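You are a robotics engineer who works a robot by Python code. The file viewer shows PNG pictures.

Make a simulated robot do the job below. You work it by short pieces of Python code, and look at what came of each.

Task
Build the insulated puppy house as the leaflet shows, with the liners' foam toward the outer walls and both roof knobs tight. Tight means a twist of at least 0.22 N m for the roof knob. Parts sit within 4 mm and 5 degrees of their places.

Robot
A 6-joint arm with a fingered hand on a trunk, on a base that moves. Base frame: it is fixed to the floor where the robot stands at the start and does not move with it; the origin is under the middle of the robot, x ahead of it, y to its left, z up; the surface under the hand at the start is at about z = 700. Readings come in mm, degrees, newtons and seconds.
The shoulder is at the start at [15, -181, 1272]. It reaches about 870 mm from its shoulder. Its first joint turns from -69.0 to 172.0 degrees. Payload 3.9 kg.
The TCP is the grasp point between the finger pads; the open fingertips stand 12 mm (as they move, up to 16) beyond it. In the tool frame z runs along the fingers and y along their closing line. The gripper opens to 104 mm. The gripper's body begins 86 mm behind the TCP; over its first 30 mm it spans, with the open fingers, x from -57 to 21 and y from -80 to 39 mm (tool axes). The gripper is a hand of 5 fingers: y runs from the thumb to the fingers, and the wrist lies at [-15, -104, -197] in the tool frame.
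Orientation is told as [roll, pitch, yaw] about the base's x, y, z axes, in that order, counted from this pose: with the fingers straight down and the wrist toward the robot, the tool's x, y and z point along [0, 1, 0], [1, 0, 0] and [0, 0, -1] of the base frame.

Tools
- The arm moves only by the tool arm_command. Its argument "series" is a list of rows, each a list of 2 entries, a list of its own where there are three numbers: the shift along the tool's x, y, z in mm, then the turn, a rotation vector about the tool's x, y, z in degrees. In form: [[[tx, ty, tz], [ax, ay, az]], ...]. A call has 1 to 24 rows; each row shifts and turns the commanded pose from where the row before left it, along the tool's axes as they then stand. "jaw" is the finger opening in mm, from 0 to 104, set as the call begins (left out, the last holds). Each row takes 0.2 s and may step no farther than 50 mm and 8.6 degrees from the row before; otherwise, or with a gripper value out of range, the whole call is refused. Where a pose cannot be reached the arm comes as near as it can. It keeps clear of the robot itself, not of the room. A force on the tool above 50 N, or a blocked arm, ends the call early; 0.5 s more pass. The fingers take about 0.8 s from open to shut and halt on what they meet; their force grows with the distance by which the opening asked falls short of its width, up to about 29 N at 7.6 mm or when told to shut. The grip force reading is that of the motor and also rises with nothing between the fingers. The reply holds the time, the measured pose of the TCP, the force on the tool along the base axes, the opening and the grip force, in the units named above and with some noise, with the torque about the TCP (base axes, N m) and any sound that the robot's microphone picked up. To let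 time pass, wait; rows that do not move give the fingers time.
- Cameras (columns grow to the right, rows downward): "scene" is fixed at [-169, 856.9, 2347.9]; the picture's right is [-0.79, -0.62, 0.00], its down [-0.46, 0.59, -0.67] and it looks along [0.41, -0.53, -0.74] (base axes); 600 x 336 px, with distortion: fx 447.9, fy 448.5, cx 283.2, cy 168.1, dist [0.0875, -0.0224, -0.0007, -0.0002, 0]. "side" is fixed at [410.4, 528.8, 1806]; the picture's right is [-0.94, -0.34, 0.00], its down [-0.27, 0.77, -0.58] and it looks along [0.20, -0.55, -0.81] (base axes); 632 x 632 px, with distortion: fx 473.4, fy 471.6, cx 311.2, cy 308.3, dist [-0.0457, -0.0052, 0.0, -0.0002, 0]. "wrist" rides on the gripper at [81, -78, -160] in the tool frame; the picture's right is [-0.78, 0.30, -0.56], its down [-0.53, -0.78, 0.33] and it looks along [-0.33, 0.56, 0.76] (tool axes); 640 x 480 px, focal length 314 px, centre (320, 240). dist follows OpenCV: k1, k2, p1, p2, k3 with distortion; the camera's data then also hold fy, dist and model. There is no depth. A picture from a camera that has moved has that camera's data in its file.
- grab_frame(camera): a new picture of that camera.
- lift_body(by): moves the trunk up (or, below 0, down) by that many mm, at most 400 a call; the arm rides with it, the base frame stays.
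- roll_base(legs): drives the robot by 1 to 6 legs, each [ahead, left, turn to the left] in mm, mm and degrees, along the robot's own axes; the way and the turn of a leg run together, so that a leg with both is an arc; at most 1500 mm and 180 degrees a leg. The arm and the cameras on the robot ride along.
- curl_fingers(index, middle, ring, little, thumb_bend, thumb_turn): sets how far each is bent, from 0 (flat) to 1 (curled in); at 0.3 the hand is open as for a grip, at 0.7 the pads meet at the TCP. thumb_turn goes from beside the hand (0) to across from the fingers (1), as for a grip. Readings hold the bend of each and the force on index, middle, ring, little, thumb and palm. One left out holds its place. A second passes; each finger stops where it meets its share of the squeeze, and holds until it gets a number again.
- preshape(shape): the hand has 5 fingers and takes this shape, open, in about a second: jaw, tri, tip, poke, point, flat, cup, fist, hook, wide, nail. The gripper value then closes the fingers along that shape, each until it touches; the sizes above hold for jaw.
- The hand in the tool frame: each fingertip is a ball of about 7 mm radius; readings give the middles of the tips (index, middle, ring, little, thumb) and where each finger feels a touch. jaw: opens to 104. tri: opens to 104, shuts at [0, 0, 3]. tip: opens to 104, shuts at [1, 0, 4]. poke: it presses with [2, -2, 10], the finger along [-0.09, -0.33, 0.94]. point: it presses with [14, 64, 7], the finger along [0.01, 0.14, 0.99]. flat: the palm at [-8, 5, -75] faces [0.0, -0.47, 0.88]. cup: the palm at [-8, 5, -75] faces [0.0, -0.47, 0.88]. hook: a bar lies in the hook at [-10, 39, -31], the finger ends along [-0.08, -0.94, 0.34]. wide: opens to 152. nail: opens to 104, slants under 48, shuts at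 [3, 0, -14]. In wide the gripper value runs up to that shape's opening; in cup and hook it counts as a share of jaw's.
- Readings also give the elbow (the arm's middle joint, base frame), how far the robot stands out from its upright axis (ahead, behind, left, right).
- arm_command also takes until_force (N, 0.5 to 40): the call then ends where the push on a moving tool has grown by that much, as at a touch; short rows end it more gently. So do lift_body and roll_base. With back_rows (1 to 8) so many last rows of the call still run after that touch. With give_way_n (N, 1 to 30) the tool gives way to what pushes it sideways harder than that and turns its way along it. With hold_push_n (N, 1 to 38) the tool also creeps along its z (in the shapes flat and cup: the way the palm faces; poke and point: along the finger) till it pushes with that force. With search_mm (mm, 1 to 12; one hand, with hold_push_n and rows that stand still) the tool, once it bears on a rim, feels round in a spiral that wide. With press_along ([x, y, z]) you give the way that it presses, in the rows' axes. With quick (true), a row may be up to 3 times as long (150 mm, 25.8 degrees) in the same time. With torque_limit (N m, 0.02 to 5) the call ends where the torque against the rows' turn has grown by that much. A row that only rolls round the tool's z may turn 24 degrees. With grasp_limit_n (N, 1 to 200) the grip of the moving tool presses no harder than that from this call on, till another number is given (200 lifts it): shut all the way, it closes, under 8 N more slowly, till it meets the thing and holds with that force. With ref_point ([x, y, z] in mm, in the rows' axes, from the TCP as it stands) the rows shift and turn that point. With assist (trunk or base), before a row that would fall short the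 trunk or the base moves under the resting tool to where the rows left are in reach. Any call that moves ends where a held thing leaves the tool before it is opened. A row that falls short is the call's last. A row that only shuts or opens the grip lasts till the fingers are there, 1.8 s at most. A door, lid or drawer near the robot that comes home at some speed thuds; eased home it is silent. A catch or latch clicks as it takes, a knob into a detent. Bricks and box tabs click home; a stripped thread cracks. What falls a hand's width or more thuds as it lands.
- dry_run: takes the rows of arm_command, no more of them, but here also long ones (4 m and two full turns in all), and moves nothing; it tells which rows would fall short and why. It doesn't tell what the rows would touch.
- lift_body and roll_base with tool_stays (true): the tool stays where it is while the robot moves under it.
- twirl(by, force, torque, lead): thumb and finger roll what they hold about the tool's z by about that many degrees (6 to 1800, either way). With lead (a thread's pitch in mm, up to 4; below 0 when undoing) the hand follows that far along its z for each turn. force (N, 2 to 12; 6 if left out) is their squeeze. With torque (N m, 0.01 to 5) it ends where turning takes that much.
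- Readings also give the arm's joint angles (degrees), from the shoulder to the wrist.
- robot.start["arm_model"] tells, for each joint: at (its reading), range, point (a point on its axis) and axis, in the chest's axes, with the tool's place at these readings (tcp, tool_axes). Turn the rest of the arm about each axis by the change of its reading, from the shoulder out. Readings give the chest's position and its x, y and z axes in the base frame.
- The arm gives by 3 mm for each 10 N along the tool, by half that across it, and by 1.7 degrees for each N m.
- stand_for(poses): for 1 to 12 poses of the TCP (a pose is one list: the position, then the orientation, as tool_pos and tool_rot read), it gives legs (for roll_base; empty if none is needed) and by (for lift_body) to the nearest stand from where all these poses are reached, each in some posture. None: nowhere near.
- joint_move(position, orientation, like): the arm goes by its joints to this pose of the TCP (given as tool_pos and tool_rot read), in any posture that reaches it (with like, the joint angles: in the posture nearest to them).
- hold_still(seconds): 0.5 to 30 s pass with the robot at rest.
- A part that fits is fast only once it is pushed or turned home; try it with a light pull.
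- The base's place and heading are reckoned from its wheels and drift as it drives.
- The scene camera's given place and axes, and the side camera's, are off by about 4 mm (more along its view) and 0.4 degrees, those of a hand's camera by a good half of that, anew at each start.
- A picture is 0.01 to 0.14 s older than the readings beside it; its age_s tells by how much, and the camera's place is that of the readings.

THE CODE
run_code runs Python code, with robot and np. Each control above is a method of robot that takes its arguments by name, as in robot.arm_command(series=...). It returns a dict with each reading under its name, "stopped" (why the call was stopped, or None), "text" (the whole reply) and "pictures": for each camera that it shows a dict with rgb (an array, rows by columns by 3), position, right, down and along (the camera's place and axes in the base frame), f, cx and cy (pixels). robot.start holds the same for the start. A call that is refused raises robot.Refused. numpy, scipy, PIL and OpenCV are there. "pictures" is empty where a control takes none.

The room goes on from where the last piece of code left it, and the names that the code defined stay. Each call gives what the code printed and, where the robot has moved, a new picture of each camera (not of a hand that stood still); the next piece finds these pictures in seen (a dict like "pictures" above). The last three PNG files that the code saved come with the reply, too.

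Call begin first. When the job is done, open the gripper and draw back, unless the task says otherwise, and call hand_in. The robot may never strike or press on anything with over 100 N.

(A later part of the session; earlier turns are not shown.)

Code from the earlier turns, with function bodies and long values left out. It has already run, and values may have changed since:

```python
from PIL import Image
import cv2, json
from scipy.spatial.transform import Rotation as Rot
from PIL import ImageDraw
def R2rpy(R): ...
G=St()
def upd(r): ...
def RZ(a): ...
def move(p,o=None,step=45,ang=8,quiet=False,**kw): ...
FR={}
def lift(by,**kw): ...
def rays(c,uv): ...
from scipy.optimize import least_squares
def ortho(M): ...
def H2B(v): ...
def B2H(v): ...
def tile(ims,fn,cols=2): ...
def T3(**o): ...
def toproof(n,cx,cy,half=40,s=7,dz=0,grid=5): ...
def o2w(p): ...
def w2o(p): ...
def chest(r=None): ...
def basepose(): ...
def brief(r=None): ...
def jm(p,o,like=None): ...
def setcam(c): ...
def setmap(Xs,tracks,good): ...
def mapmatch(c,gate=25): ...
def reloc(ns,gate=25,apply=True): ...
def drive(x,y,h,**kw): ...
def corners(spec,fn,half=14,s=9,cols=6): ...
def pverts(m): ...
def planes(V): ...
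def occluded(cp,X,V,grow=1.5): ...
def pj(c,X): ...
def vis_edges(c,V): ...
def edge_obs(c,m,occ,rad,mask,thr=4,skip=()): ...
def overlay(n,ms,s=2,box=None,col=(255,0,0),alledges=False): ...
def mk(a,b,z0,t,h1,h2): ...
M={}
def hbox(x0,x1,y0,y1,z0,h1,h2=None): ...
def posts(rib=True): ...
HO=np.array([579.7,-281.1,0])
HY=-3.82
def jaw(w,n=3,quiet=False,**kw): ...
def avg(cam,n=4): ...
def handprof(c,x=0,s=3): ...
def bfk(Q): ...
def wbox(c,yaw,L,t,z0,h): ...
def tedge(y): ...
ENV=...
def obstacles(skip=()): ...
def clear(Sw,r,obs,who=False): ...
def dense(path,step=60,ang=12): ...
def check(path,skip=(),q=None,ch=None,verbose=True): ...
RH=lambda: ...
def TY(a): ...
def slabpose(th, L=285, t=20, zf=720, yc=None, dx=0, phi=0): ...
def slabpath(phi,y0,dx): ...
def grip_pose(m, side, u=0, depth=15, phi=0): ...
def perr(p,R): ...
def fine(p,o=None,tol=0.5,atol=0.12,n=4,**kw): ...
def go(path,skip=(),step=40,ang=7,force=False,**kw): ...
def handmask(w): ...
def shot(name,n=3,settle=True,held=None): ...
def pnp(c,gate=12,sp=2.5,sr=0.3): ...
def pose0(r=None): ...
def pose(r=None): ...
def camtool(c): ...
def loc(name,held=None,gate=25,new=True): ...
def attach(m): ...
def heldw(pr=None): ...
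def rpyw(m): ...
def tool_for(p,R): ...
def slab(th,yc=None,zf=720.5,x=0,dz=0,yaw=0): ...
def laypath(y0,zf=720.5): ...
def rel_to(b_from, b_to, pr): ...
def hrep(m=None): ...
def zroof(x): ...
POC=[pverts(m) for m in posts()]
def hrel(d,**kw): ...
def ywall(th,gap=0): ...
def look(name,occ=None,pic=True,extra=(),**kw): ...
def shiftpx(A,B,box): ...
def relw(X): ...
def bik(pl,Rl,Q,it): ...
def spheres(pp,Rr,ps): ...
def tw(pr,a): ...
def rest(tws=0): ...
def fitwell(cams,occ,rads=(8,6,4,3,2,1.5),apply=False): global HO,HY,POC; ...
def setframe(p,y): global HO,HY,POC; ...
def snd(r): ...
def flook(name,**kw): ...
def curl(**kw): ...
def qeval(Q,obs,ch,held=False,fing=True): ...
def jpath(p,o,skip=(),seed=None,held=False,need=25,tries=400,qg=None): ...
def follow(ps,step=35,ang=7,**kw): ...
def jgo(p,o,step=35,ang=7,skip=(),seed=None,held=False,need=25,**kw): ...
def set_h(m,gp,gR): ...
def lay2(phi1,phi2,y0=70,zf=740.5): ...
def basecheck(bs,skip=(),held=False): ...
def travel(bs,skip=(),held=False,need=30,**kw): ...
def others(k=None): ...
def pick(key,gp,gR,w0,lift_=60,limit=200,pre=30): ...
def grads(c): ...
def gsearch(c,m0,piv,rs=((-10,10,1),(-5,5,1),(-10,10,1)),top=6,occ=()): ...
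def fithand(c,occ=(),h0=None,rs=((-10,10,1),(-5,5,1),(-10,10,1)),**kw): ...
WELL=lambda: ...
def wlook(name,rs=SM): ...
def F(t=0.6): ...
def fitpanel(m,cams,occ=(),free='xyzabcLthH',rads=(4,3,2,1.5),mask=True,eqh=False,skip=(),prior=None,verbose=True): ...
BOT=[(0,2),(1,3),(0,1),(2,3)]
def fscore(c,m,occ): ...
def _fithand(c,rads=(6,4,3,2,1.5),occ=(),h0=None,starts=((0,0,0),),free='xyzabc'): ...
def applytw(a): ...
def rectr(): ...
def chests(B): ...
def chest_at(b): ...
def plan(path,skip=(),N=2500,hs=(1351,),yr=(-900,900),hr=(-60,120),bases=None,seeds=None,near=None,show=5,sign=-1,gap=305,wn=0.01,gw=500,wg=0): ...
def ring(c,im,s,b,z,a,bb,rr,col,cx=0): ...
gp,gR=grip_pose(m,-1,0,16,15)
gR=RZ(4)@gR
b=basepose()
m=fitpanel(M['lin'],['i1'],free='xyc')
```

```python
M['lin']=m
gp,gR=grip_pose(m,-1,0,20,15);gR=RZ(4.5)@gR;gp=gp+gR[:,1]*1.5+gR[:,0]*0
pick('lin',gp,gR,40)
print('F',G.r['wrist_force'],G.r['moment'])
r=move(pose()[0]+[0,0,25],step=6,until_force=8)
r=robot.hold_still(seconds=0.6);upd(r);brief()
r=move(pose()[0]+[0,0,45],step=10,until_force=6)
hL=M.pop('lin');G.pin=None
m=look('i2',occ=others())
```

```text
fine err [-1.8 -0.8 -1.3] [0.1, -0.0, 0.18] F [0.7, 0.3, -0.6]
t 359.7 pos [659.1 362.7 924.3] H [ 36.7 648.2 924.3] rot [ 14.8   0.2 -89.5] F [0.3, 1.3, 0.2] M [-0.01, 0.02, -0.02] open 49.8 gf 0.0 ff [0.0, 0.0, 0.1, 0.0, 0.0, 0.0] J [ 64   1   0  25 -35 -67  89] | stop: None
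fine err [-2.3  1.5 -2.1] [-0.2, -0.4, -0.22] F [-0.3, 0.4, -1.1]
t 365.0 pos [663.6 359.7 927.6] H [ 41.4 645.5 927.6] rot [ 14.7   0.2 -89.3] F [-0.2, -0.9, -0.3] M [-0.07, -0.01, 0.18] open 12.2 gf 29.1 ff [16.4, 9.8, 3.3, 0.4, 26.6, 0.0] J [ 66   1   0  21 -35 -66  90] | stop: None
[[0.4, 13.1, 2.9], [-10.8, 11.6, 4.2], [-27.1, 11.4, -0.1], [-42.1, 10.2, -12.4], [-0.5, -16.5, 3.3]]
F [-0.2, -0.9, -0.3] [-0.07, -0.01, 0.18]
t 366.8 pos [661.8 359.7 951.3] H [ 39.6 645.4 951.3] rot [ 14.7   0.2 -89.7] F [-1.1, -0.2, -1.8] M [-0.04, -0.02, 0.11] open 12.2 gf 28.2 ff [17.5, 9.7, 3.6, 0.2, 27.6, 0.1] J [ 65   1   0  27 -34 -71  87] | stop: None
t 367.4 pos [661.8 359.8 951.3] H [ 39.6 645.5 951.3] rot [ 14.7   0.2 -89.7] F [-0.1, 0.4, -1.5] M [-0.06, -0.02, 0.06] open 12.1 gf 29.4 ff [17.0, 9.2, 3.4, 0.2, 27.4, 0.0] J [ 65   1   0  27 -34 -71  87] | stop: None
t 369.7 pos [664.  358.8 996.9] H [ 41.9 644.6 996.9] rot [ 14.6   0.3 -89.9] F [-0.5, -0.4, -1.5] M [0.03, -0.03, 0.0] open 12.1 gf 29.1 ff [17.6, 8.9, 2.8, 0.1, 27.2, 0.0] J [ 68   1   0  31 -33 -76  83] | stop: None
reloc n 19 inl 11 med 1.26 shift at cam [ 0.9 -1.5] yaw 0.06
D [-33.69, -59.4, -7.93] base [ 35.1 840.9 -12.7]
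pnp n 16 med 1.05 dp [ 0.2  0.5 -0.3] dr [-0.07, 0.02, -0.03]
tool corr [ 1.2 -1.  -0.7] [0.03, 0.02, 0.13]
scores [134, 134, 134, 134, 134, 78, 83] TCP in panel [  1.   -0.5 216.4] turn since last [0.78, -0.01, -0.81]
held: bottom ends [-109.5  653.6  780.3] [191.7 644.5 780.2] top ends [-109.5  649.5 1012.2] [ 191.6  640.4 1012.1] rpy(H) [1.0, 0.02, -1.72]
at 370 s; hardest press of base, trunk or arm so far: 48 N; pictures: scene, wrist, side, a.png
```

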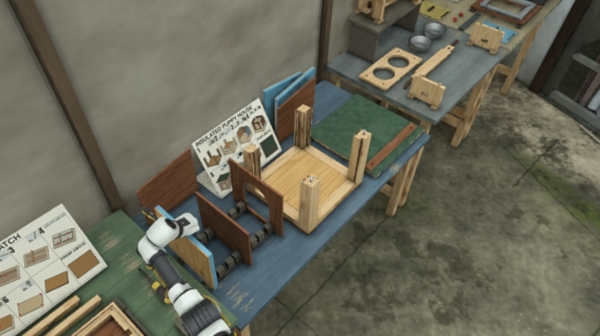

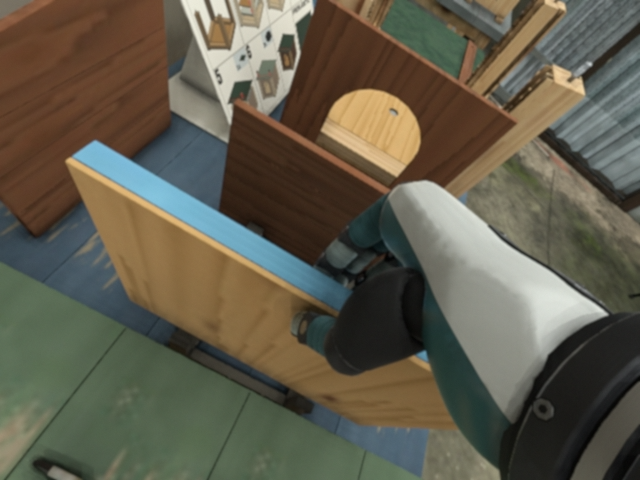

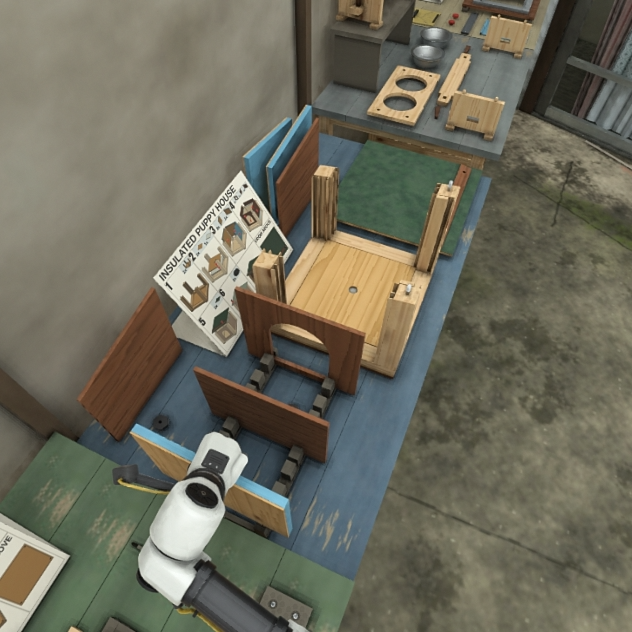

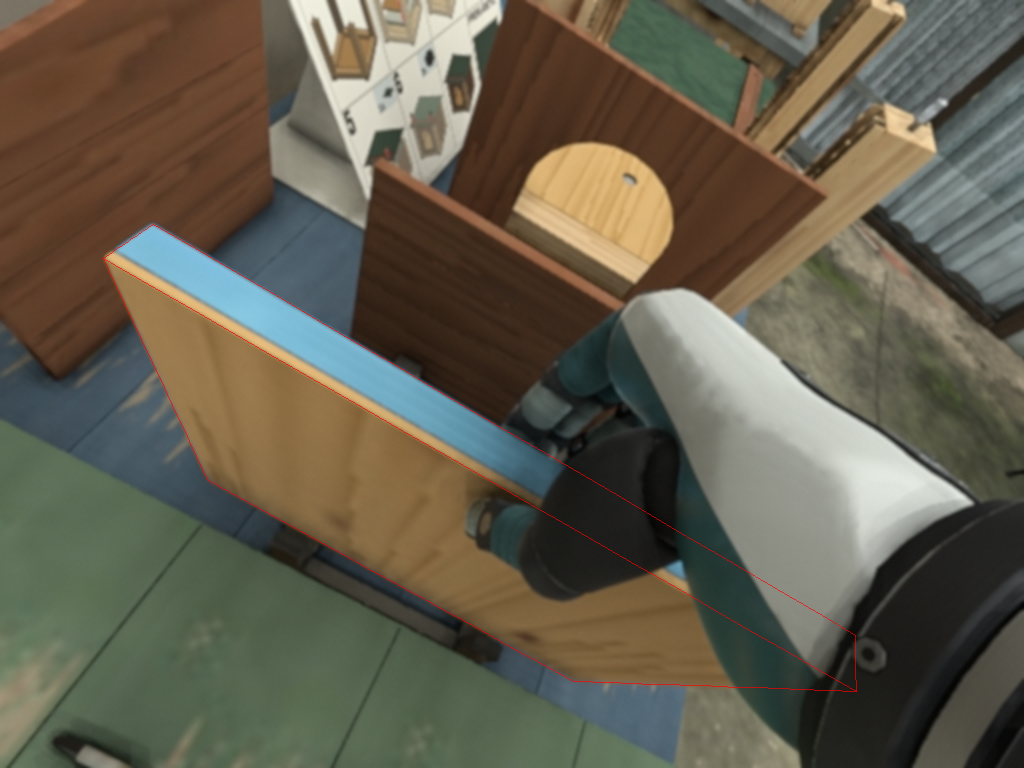

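```python
p,R=pose()
go([(p+[-10,0,150],R)],step=30)
lift(102)
b=basepose()
travel([(b[0]-330,b[1]-100,b[2])],held=True)
bI=np.array([-12,-223,16,1351.])
Rp=RZ(HY+90)
a=tool_for(H2B([158.7,0,1050]),Rp);print(a[0],R2rpy(a[1]))
print(check([a,tool_for(H2B([158.7,0,746.5]),Rp)],q=[67,6,0,63,4,-90,22],ch=chest_at(bI)))
b=basepose();pr=rel_to(bI,b,a);print(pr[0],R2rpy(pr[1]))
ps=jpath(*pr,seed=[67,6,0,63,4,-90,22],held=True)
print(np.array([np.r_[p,R2rpy(R)] for p,R in ps[::3]]))
```

```text
[ 654.1  358.9 1146.6] q [ 79.   1.   0.  37. -32. -91.  74.] ok True marg 24 det 1.09 clr 156 ('br', 17)
t 371.9 pos [ 652.3  360.8 1143.2] H [  30.1  645.8 1143.2] rot [ 14.6   0.3 -89.7] F [-0.4, 0.4, -1.6] M [-0.04, 0.03, 0.05] open 11.7 gf 28.9 ff [16.4, 8.3, 2.9, 0.0, 26.8, 0.1] J [ 78   1   0  38 -32 -91  74] | stop: None
t 374.2 pos [ 652.5  359.2 1247.1] H [  30.3  644.2 1247.1] rot [ 14.8   0.3 -89.6] F [0.1, 0.1, -1.9] M [-0.03, -0.05, -0.01] open 11.7 gf 29.1 ff [16.0, 8.6, 2.8, 0.0, 26.6, 0.0] J [ 79   1   0  33 -32 -88  75] | stop: None
chest [-84.5, 899.8, 1353.9] [[0.9963, -0.0854, -0.0027], [0.0854, 0.9963, 0.0023], [0.0025, -0.0026, 1.0]] [-457.0, 0.0]
basecheck (90, array([-294.9,  740.9,  -12.7]))
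t 377.6 pos [ 314.9  263.7 1248.4] H [-300.2  526.6 1248.4] rot [ 14.8   0.3 -89.3] F [0.0, 0.4, -1.8] M [-0.03, -0.05, 0.02] open 11.7 gf 29.4 ff [15.9, 8.6, 3.0, 0.0, 26.6, 0.1] J [ 80   1   0  32 -32 -88  75] | stop: None
base [-309.5  739.2  -12.5]
[ 738.5 -291.2 1266.4] [14.6 -0.7  2. ]
    [ 738.5 -291.2 1266.4] q [ 73.   6.   0.  59.   8. -92.  17.] ok True marg 23 det 1.37 clr 150 ('stud-1', 2)
    [ 738.5 -291.2  962.9] q [ 49.   6.   0.  46.  10. -56.  13.] ok True marg 26 det 0.96 clr 68 ('post0', 2)
True
[ 317.3  320.9 1266.4] [ 14.6  -0.7 -26.5]
jpath n 21 clr 94 det 1.04 marg 23 goal q [ 72.   7.   0.  60.   8. -92.  16.]
[[ 316.   258.9 1245.8   14.6    0.4  -89.5]
 [ 317.1  267.1 1243.2   13.6    3.2  -81.3]
 [ 318.2  276.  1243.    13.5    5.   -72.5]
 [ 319.1  285.3 1244.9   13.9    5.9  -63.1]
 [ 319.4  294.8 1248.7   14.6    5.6  -53.3]
 [ 319.2  304.5 1254.1   15.1    4.1  -43.4]
 [ 318.3  314.3 1261.1   15.1    1.6  -33.3]]
at 378 s; hardest press of base, trunk or arm so far: 48 N; pictures: scene, wrist, side
```

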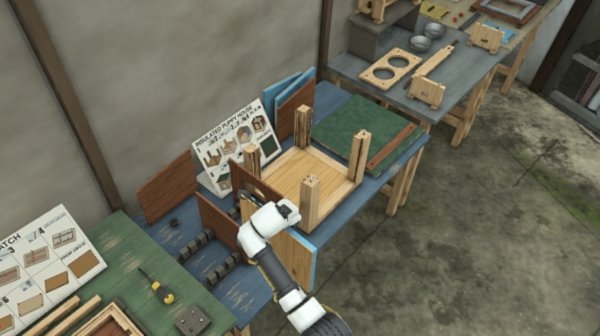

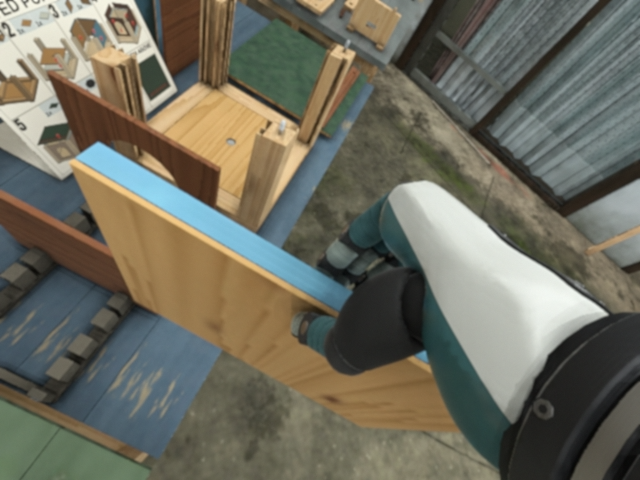

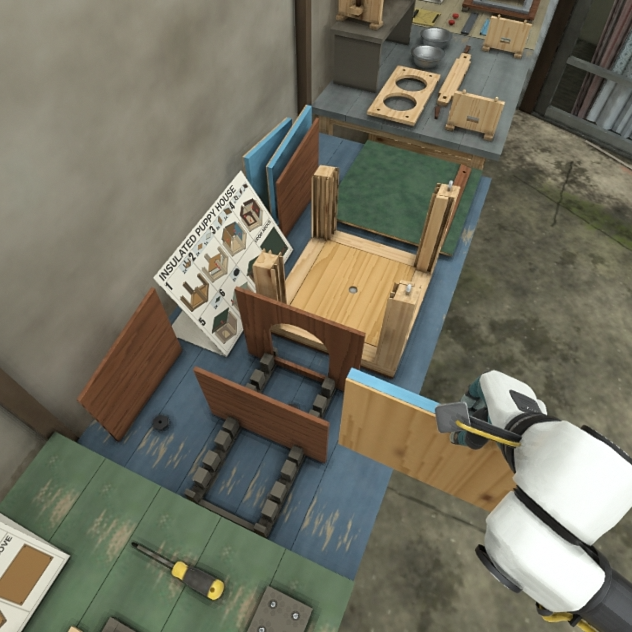

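```python
a=tool_for(H2B([158.7,0,1095]),Rp);pr=rel_to(bI,basepose(),a)
go([pr],step=25,ang=5)
travel([(-500,-223,16)],held=True)
m=look('i3',gate=None) if False else None
c=loc('i3',held=heldw(),gate=60);m=fithand(c,occ=POC);hrep(m);overlay('i3',[m]+posts(),1.6).save('a.png');print(basepose())
```

```text
[ 317.3  320.9 1311.4] q [ 78.   7.   0.  56.   8. -94.  16.] ok True marg 21 det 1.22 clr 376 ('post1', 17)
t 380.6 pos [ 317.   320.5 1311.6] H [-301.8  583.4 1311.6] rot [ 14.5  -0.4 -26.5] F [0.0, -0.6, -1.5] M [0.0, -0.01, 0.03] open 11.7 gf 28.8 ff [15.7, 8.4, 3.4, 0.0, 26.8, 0.1] J [ 79   7   0  54   8 -93  16] | stop: None
basecheck (102, array([-446.3,   48.4,    8. ]))
t 388.7 pos [ 252.7 -279.2 1310.1] H [-326.2  -19.3 1310.1] rot [14.6 -0.4  2.9] F [-0.1, 0.1, -1.2] M [-0.01, -0.01, 0.0] open 11.7 gf 29.1 ff [15.3, 8.3, 3.5, 0.0, 26.3, 0.0] J [ 79   7   0  54   8 -93  16] | stop: None
base [-498.5 -221.2   17.1]
reloc n 160 inl 151 med 0.27 shift at cam [-1.2 -3.3] yaw -1.29
D [-30.62, -58.09, -9.22] base [-499.  -209.4   15.7]
pnp n 158 med 0.24 dp [-1.4  0.3  0. ] dr [-0.0, -0.05, -0.03]
tool corr [-2.1  0.9 -0.1] [-0.04, -0.09, -0.02]
scores [127, 127, 127, 127, 104, 127, 83] TCP in panel [  2.   -0.9 216.4] turn since last [-0.32, 0.85, -0.66]
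held: bottom ends [-333.6 -180.2 1096.3] [-327.7  120.9 1091.5] top ends [-334.1 -176.5 1328.2] [-328.2  124.6 1323.4] rpy(H) [-0.15, 0.91, 88.88]
[-499.  -209.4   15.7]
at 389 s; hardest press of base, trunk or arm so far: 48 N; pictures: scene, wrist, side, a.png
```

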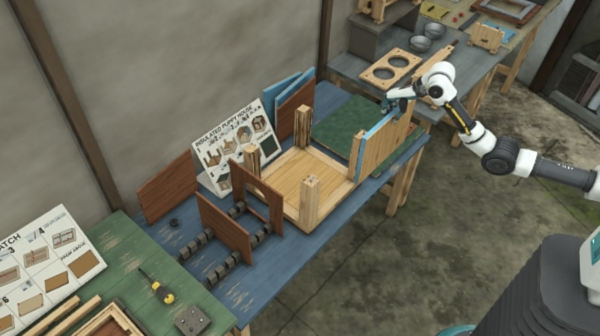

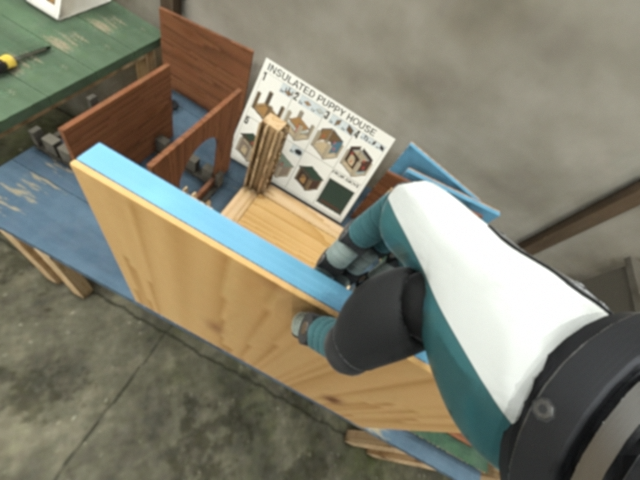

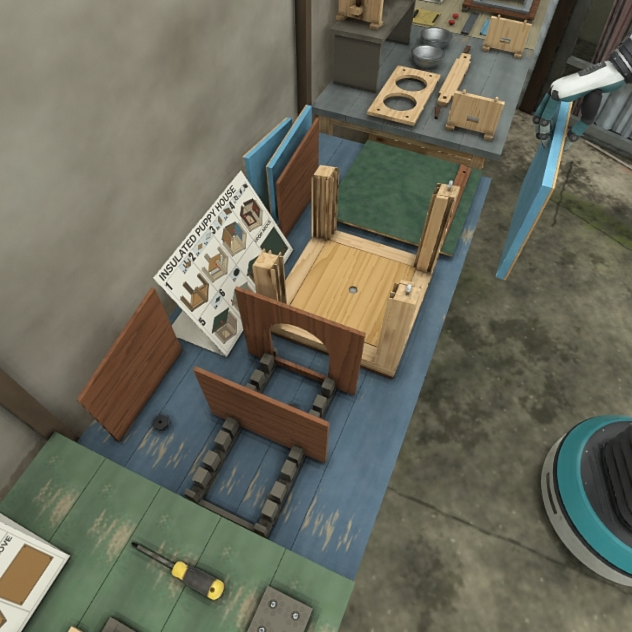

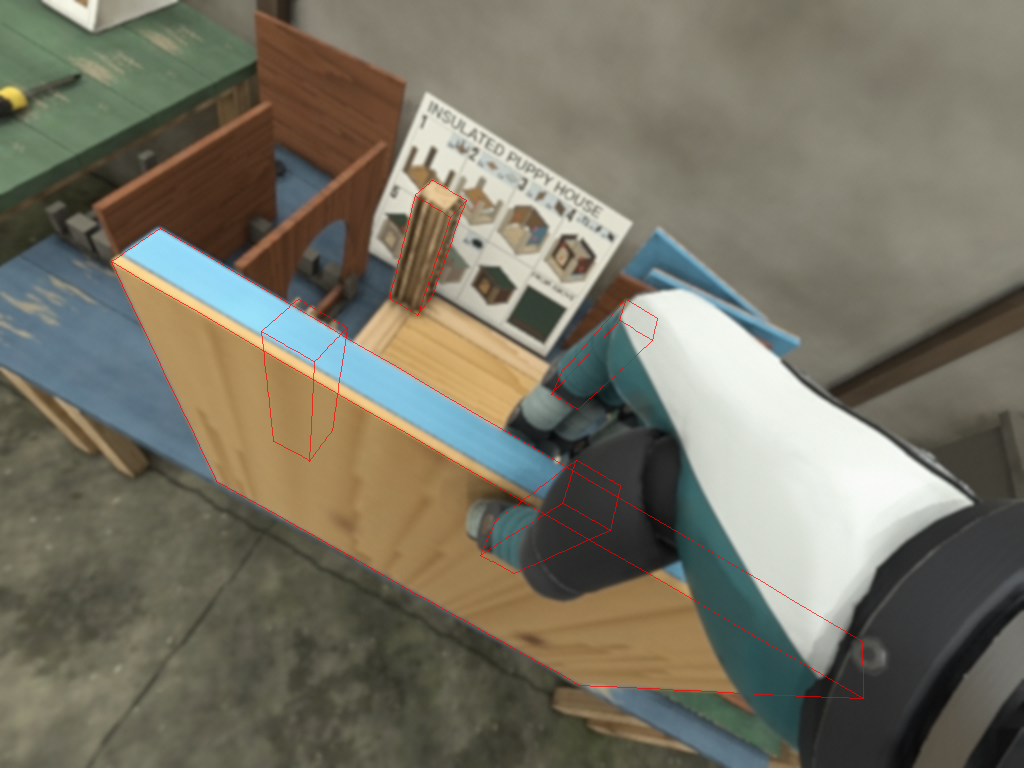

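```python
travel([(-12,-220,15.7)],held=True)
c=loc('i4',held=heldw(),gate=45);m=fithand(c,occ=POC);hrep(m)
a=tool_for(H2B([158.7,0,1003]),Rp)
go([a],step=20,until_force=4)
fine(*a,n=2,tol=1,atol=.3)
m=look('i5',extra=posts())
```

```text
basecheck (21, array([-345.2, -212.7,   15.7]))
Traceback (most recent call last):
  File "code115", line 1, in <module>
    travel([(-12,-220,15.7)],held=True)
    ~~~~~~^^^^^^^^^^^^^^^^^^^^^^^^^^^^^
  File "code73", line 14, in travel
    if basecheck(bs,skip,held)<need: raise RuntimeError('drive too close')
                                     ^^^^^^^^^^^^^^^^^^^^^^^^^^^^^^^^^^^^^
RuntimeError: drive too close
at 389 s; hardest press of base, trunk or arm so far: 48 N; pictures: none, as the robot has not moved
```

```python
travel([(-12,-220,15.7)],held=True,need=15)
c=loc('i4',held=heldw(),gate=45);m=fithand(c,occ=POC);hrep(m)
a=tool_for(H2B([158.7,0,1003]),Rp)
go([a],step=20,until_force=4)
fine(*a,n=2,tol=1,atol=.3)
m=look('i5',extra=posts())
```

```text
basecheck (21, array([-345.2, -212.7,   15.7]))
t 393.4 pos [ 743.7 -288.8 1311.8] H [ 164.3    3.7 1311.8] rot [14.6 -0.6  2. ] F [-1.0, 0.8, -2.1] M [0.01, 0.07, 0.0] open 11.7 gf 28.8 ff [15.5, 8.0, 4.2, 0.3, 26.8, 0.1] J [ 79   7   0  54   8 -93  16] | stop: None
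base [  -3.6 -221.8   15.8]
reloc n 11 inl 7 med 0.49 shift at cam [-7.4 -7. ] yaw 0.17
pnp n 9 med 0.28 dp [-0.7 -6.8  1.9] dr [-0.01, 0.52, 0.14]
tool corr [-1.7 -6.3  0.4] [-0.0, 0.56, 0.08]
scores [116, 116, 82, 116, 82, 59, 116] TCP in panel [  3.2  -1.2 214.9] turn since last [-0.12, -0.82, 0.9]
held: bottom ends [ 163.7 -156.3 1097.2] [ 161.7  144.9 1096.7] top ends [ 165.3 -155.9 1329.1] [ 163.3  145.3 1328.6] rpy(H) [0.38, 0.1, 90.38]
    [ 739.3 -289.  1217.9] q [ 65.   7.   0.  66.   9. -91.  17.] ok True marg 22 det 1.36 clr 126 ('stud-1', 2)
t 398.2 pos [ 740.  -289.2 1220. ] H [ 160.6    3.  1220. ] rot [14.5 -0.5  1.6] F [0.0, 0.8, -1.0] M [0.01, -0.03, 0.01] open 11.7 gf 29.3 ff [15.6, 7.8, 4.2, 0.1, 26.8, 0.1] J [ 65   6   0  64   8 -89  17] | stop: None
fine err [ 0.1 -0.3 -0.7] [0.06, 0.11, 0.02] F [0.2, -0.3, -1.9]
reloc n 114 inl 110 med 0.24 shift at cam [-5.2 -6.1] yaw -0.50
D [-34.15, -58.18, -9.72] base [  -8.7 -222.2   15.3]
pnp n 113 med 0.26 dp [-0.9 -0.3 -0.2] dr [0.03, -0.09, -0.01]
tool corr [-3.4  0.9  0.3] [0.0, -0.04, 0.13]
scores [98, 98, 84, 99, 53, 91, 56] TCP in panel [  2.6  -1.2 215.4] turn since last [-0.07, 0.49, -0.6]
held: bottom ends [ 150.4 -152.  1004.1] [ 157.2  149.2 1001.4] top ends [ 147.7 -149.9 1236. ] [ 154.4  151.3 1233.3] rpy(H) [-0.68, 0.5, 88.72]
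at 400 s; hardest press of base, trunk or arm so far: 48 N; pictures: scene, wrist, side, a.png
```

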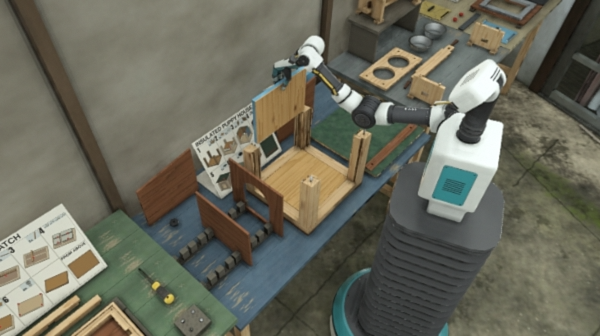

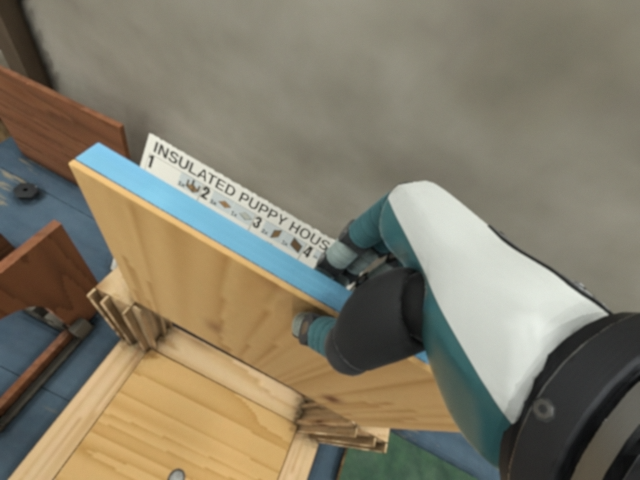

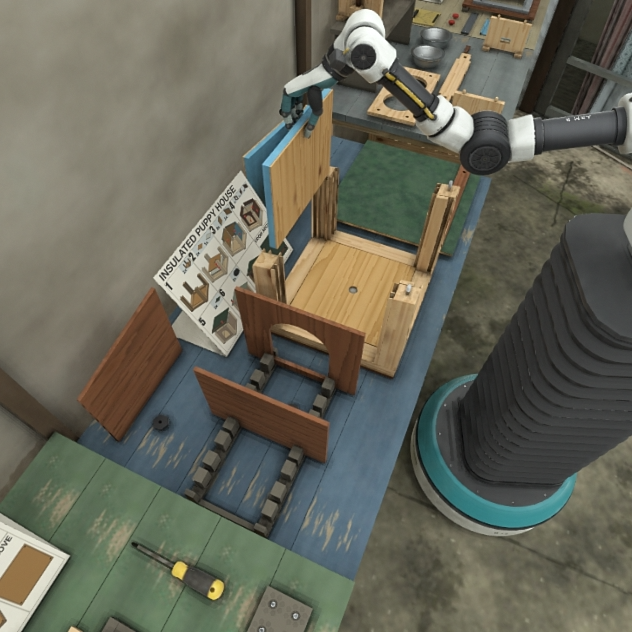

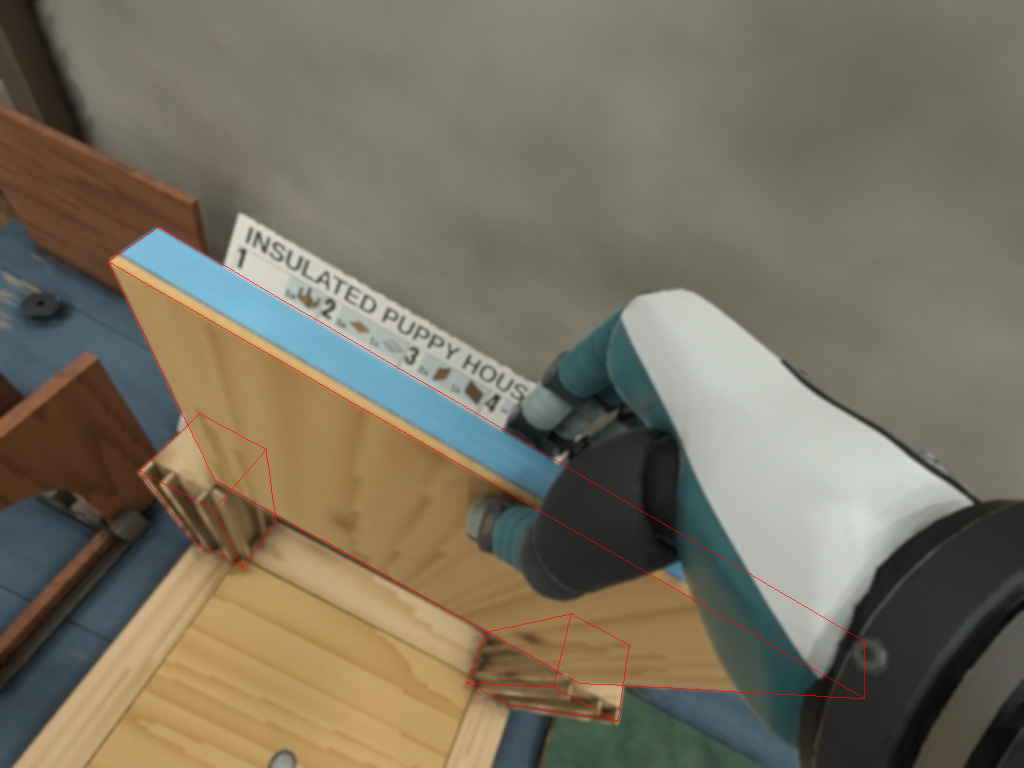

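```python
def ribs():
    out=[]
    for sx in(-1,1):
        for sy in(-1,1):
            def bx(x0,x1,y0,y1):
                xs=sorted([sx*x0,sx*x1]);ys=sorted([sy*y0,sy*y1]);return hbox(xs[0],xs[1],ys[0],ys[1],746.5,zroof(xs[0]),zroof(xs[1]))
            out.append(bx(144,189.5,153.3,199.5))
            for y in(153.5,180,196.5): out.append(bx(132.5,144,y,y+3))
            for x in((144,170.5,186.5) if sx>0 else (170.7,186.8)): out.append(bx(x,x+3,141.5,153.3))
    return out
def tops(n,ms,s,box,col=(0,255,0),im=None):
    c=FR[n] if isinstance(n,str) else n
    if im is None:
        im=Image.fromarray(c['rgb']).crop(box);im=im.resize((int(im.width*s),int(im.height*s)),Image.BICUBIC)
    d=ImageDraw.Draw(im,'RGBA')
    for m in ms:
        V=pverts(m)[4:];uv=(pj(c,V)-box[:2]+.5)*s
        d.line([tuple(x) for x in uv[[0,1,2,3,0]]],fill=col+(200,))
    return im
def edges(n,ms,s,box,col=(255,0,0),im=None):
    c=FR[n] if isinstance(n,str) else n
    if im is None:
        im=Image.fromarray(c['rgb']).crop(box);im=im.resize((int(im.width*s),int(im.height*s)),Image.BICUBIC)
    d=ImageDraw.Draw(im,'RGBA')
    for m in ms:
        V=pverts(m)
        for e,nf in vis_edges(c,V):
            X=V[e[0]]+np.linspace(0,1,12)[:,None]*(V[e[1]]-V[e[0]])
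            d.line([tuple(x) for x in (pj(c,X)-box[:2]+.5)*s],fill=col+(160,))
    return im
RB=ribs()
cs=avg('side',4);cc=avg('scene',4)
ims=[]
for c,P,hf,s in ((FR['i5'],[158,150,990],45,6),(FR['i5'],[158,-150,990],45,6),(cs,[158,150,990],30,9),(cs,[158,-150,990],30,9)):
    u=pj(c,H2B(P)[None])[0].astype(int);box=(u[0]-hf,u[1]-hf,u[0]+hf,u[1]+hf)
    ims.append(edges(c,[m],s,box,im=tops(c,RB,s,box)))
tile(ims,'a.png')
```

```text
at 400 s; hardest press of base, trunk or arm so far: 48 N; pictures: a.png
```

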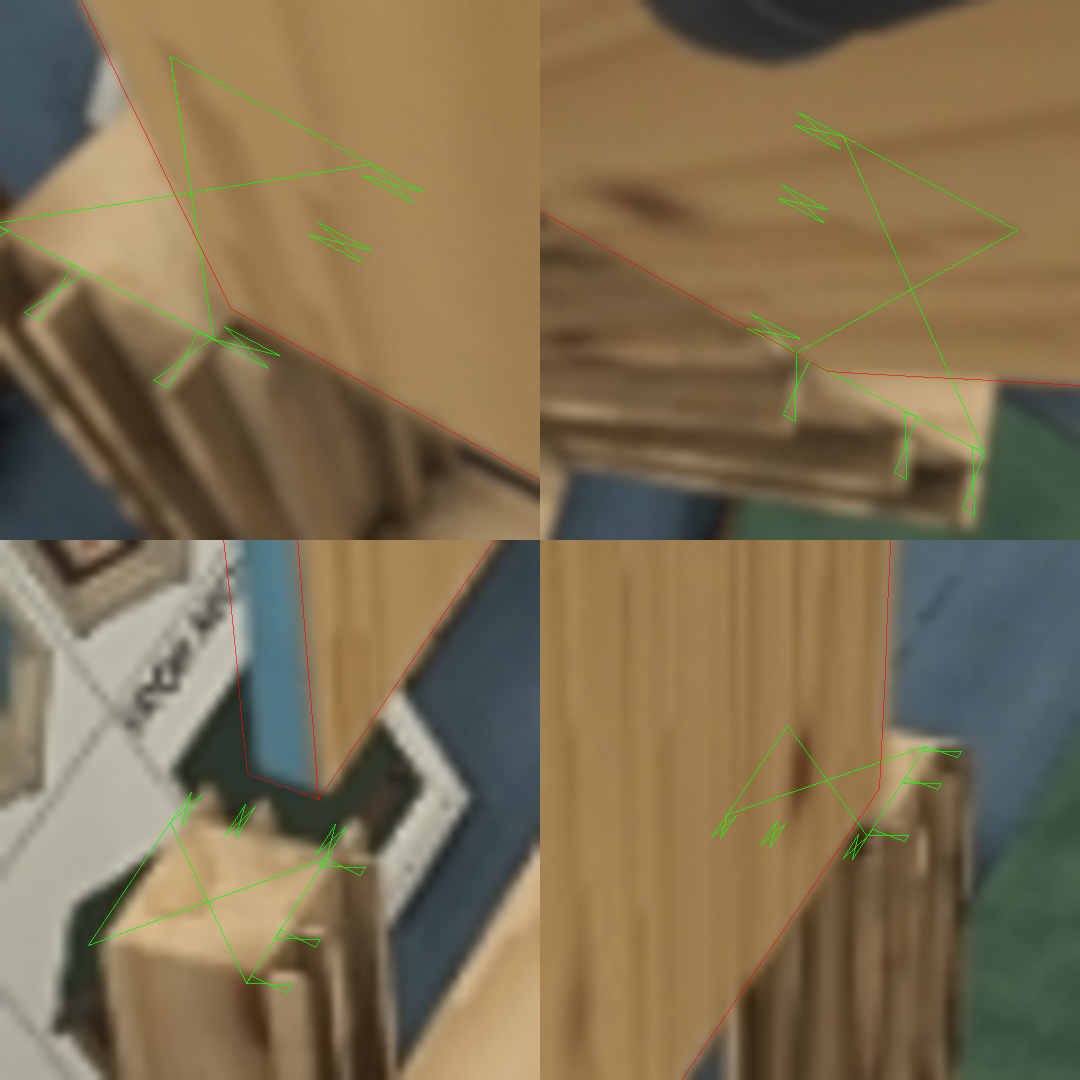

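```python
def tops(n,ms,s,box,col=(0,255,0),im=None):
    c=FR[n] if isinstance(n,str) else n
    if im is None:
        im=Image.fromarray(c['rgb']).crop(box);im=im.resize((int(im.width*s),int(im.height*s)),Image.BICUBIC)
    d=ImageDraw.Draw(im,'RGBA')
    for m in ms:
        V=pverts(m)[4:];uv=(pj(c,V)-box[:2]+.5)*s
        d.line([tuple(x) for x in uv[[0,1,3,2,0]]],fill=col+(200,))
    return im
print(pverts({'p':np.zeros(3),'R':np.eye(3),'d':np.array([10,2,5,6.])}))
def roofimg(c,cx,cy,half=40,s=6,dz=0):
    c=FR[c] if isinstance(c,str) else c
    u,v=np.meshgrid((np.arange(2*half*s)+.5)/s,(np.arange(2*half*s)+.5)/s)
    x=cx+half-v;y=cy+half-u;P=np.stack([x,y,984-0.14*(x-144.5)+dz],-1).reshape(-1,3)
    X=P@RZ(HY).T+[HO[0],HO[1],0];uv=pj(c,X).reshape(2*half*s,2*half*s,2).astype(np.float32)
    return cv2.remap(c['rgb'],uv[...,0],uv[...,1],cv2.INTER_CUBIC)
def roofview(c,cx,cy,half=40,s=6,m=None,lab=None):
    im=Image.fromarray(roofimg(c,cx,cy,half,s));d=ImageDraw.Draw(im,'RGBA')
    f=lambda h:((cy+half-h[1])*s,(cx+half-h[0])*s)
    for r in RB:
        V=[B2H(v) for v in pverts(r)[4:]];d.line([f(V[i]) for i in(0,1,3,2,0)],fill=(0,255,0,150))
    if m is not None:
        V=[B2H(v) for v in pverts(m)[:4]];d.line([f(V[i]) for i in(0,1,3,2,0)],fill=(255,0,0,220))
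    d.text((3,3),lab or (c if isinstance(c,str) else ''),fill=(255,255,0,255))
    return im
ims=[]
for n in('i5','v0','v1','v4','h0','t0'):
    for cy in(165,-165): ims.append(roofview(n,160,cy,35,5))
tile(ims,'a.png',4)
```

```text
[[-5. -1.  0.]
 [-5.  1.  0.]
 [ 5. -1.  0.]
 [ 5.  1.  0.]
 [ 5. -1.  6.]
 [ 5.  1.  6.]
 [-5. -1.  5.]
 [-5.  1.  5.]]
at 400 s; hardest press of base, trunk or arm so far: 48 N; pictures: a.png
```

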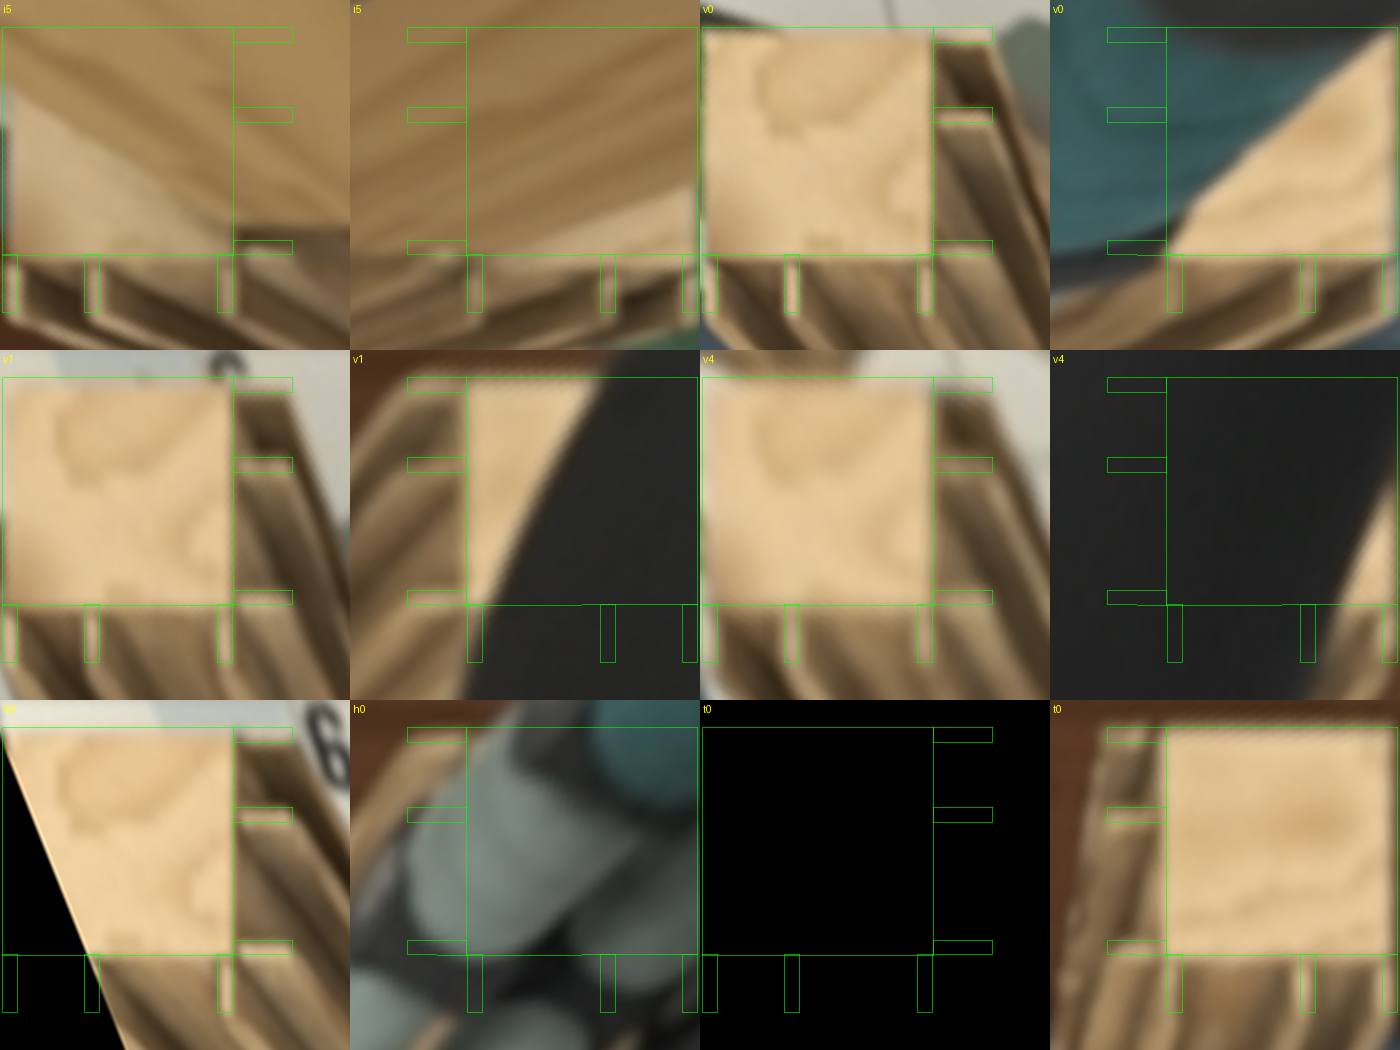

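```python
def fitcam(c,ms,occ_extra=(),rads=(4,3,2,1.5)):
    c=dict(c);p0=np.array(c['position'],float);R0_=ortho(np.array([c['right'],c['down'],c['along']],float));x=np.zeros(6)
    def app(x):
        cc_=dict(c);cc_['position']=p0+x[:3];cc_['right'],cc_['down'],cc_['along']=R0_@Rot.from_rotvec(np.radians(x[3:])).as_matrix().T;return cc_
    for rad in rads:
        c1=app(x);ob=[]
        for k,m in ms.items():
            oc=[pverts(mm) for j,mm in ms.items() if j!=k]+list(occ_extra)
            o=edge_obs(c1,m,oc,rad,None,skip=BOT)
            if len(o):
                V=pverts(m);a=V[o[:,0].astype(int)];b=V[o[:,1].astype(int)];ob.append(np.c_[a+o[:,2:3]*(b-a),o[:,3:8]])
        o=np.vstack(ob)
        f=lambda x:np.r_[((pj(app(x),o[:,:3])-o[:,3:5])*o[:,5:7]).sum(1)*o[:,7],x[:3]/4,x[3:]/.4]
        s=least_squares(f,x,loss='cauchy',f_scale=.4);x=s.x
    print('fitcam n',len(o),'med %.2f'%np.median(np.abs(s.fun[:-6])),x[:3],x[3:].round(2).tolist())
    return app(x)
print(BOT)
ms={k:M[k] for k in('br','door','bL','bR','l2','l3')}
oc=POC+[pverts(heldw()),pverts(ENV['leaf'])]
CS=fitcam(cs,ms,oc);CC=fitcam(cc,ms,oc)
def fx(cam,n=4):
    c=avg(cam,n);K_=CS if cam=='side' else CC
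    for k in('position','right','down','along'): c[k]=K_[k]
    return c
ims=[]
for c in (CS,CC):
    for cx,cy in((160,165),(160,-165),(-160,165),(-160,-165)): ims.append(roofview(c,cx,cy,45,4))
tile(ims,'a.png',4)
m3=fitpanel(m,['i5',CS,CC],occ=POC,free='xyzabc',rads=(3,2,1.5));hrep(m3)
m4=fitpanel(m,['i5',CS,CC],occ=POC,free='xyzabcLth',eqh=True,rads=(3,2,1.5));hrep(m4)
```

```text
[(0, 2), (1, 3), (0, 1), (2, 3)]
fitcam n 801 med 0.17 [ 3.2 -0.8  3.1] [0.24, 0.0, -0.11]
fitcam n 769 med 0.23 [-6.   1.3  0.4] [-0.1, 0.04, -0.35]
fit n 691 med 0.24 p [ 732.8 -293.  1002.8] rpy [-0.7, 0.38, 84.92] d [301.3  20.5 231.9 231.9] sd {'x': 0.2, 'y': 0.1, 'z': 0.2, 'a': 0.1, 'b': 0.3, 'c': 0.1}
held: bottom ends [ 150.4 -151.8 1003.8] [ 157.1  149.3 1001.8] top ends [ 147.6 -150.2 1235.7] [ 154.3  151.  1233.7] rpy(H) [-0.7, 0.38, 88.72]
fit n 690 med 0.21 p [ 732.9 -293.5 1001. ] rpy [-0.77, 0.3, 85.0] d [303.3  19.5 233.7 233.7] sd {'x': 0.3, 'y': 0.2, 'z': 0.6, 'a': 0.2, 'b': 0.3, 'c': 0.2, 'L': 0.7, 't': 0.1, 'h': 0.6}
held: bottom ends [ 150.7 -153.3 1001.7] [ 157.   149.9 1000.2] top ends [ 147.6 -152.  1235.4] [ 153.9  151.2 1233.8] rpy(H) [-0.77, 0.3, 88.8]
at 400 s; hardest press of base, trunk or arm so far: 48 N; pictures: a.png
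```

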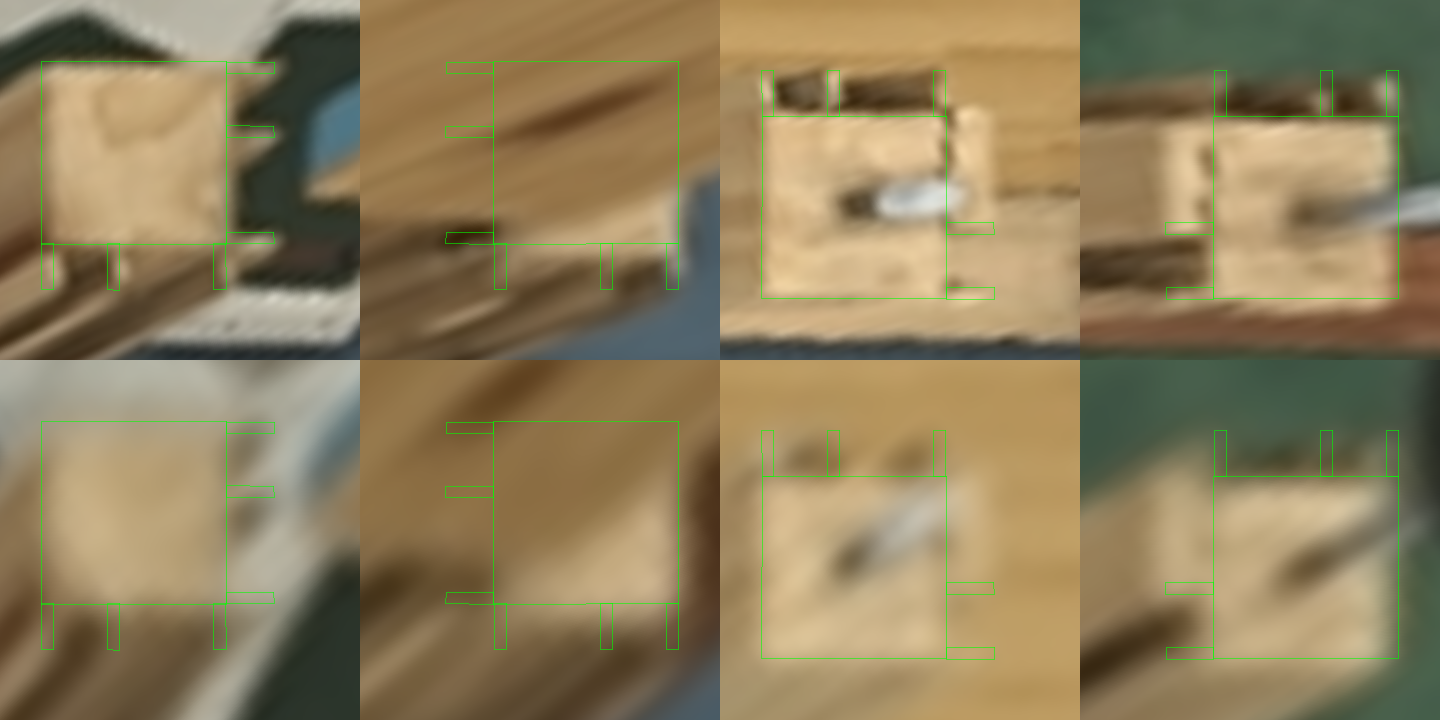

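```python
def look3(name,occ=None,gate=25,rads=(4,3,2,1.5),first=True,scene=True):
    occ=POC if occ is None else occ
    c=loc(name,held=heldw(),gate=gate);G.c3=[c,fx('side',3)]+([fx('scene',3)] if scene else [])
    h0=G.h
    if first: m=fithand(c,occ=occ,rs=((-4,4,1),(-4,4,1),(-4,4,1)))
    else: m=heldw(camtool(c))
    p,R=camtool(c)
    m=fitpanel(m,G.c3,occ=occ,free='xyzabc',rads=rads[1:] if first else rads,skip=G.skip,verbose=False)
    G.h={'p':R.T@(m['p']-p),'R':R.T@m['R'],'d':m['d'].copy()}
    print('TCP in panel',G.h['R'].T@(-G.h['p']),'turn',np.degrees(Rot.from_matrix(h0['R'].T@G.h['R']).as_rotvec()).round(2).tolist());hrep(m);return m
def ends(m,Ps,fn='a.png',hw=40,hs=26):
    ims=[]
    for c,hf in ((G.c3[0],hw),(G.c3[1],hs)):
        for P in Ps:
            s=480/(2*hf);u=pj(c,H2B(P)[None])[0].astype(int);box=(u[0]-hf,u[1]-hf,u[0]+hf,u[1]+hf)
            raw=Image.fromarray(c['rgb']).crop(box).resize((480,480),Image.BICUBIC)
            ims+=[raw,edges(c,[m],s,box,im=tops(c,RB,s,box))]
    tile(ims,fn,4)
p,R=camtool(FR['i5']);G.h={'p':R.T@(m3['p']-p),'R':R.T@m3['R'],'d':m3['d'].copy()}
a=tool_for(H2B([157.6,-0.7,991]),RZ(HY+89.9))
move(*a,step=8,until_force=4);fine(*a,n=3,tol=.7,atol=.2)
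m=look3('i6');ends(m,[[158,150,985],[158,-150,985]])
```

```text
t 401.8 pos [ 739.4 -288.7 1206.1] H [ 160.     3.5 1206.1] rot [14.9 -0.   2.5] F [0.7, 0.1, -2.2] M [-0.01, 0.0, 0.02] open 11.7 gf 29.0 ff [15.8, 7.7, 4.9, 0.1, 27.0, 0.1] J [ 66   7   0  60  10 -86  16] | stop: None
fine err [1.4 1.3 1.2] [-0.03, -0.35, -0.23] F [0.5, -0.2, -2.3]
reloc n 139 inl 135 med 0.24 shift at cam [-1.  -1.9] yaw 0.22
D [-35.96, -62.72, -9.5] base [  -9.9 -226.7   15.5]
pnp n 139 med 0.23 dp [ 0.2 -1.1 -0.7] dr [0.11, -0.02, 0.06]
tool corr [-0.1  1.2 -1.2] [0.14, 0.08, 0.04]
scores [95, 95, 94, 95, 61, 75, 66] TCP in panel [ -0.8  -0.3 218.2] turn since last [0.35, 0.7, -0.44]
TCP in panel [  2.5  -1.2 215.9] turn [0.09, 0.06, -0.08]
held: bottom ends [ 157.9 -153.6  988.5] [157.5 147.6 988.9] top ends [ 159.8 -154.  1220.4] [ 159.4  147.3 1220.8] rpy(H) [0.48, -0.09, 90.07]
at 404 s; hardest press of base, trunk or arm so far: 48 N; pictures: scene, wrist, side, a.png
```

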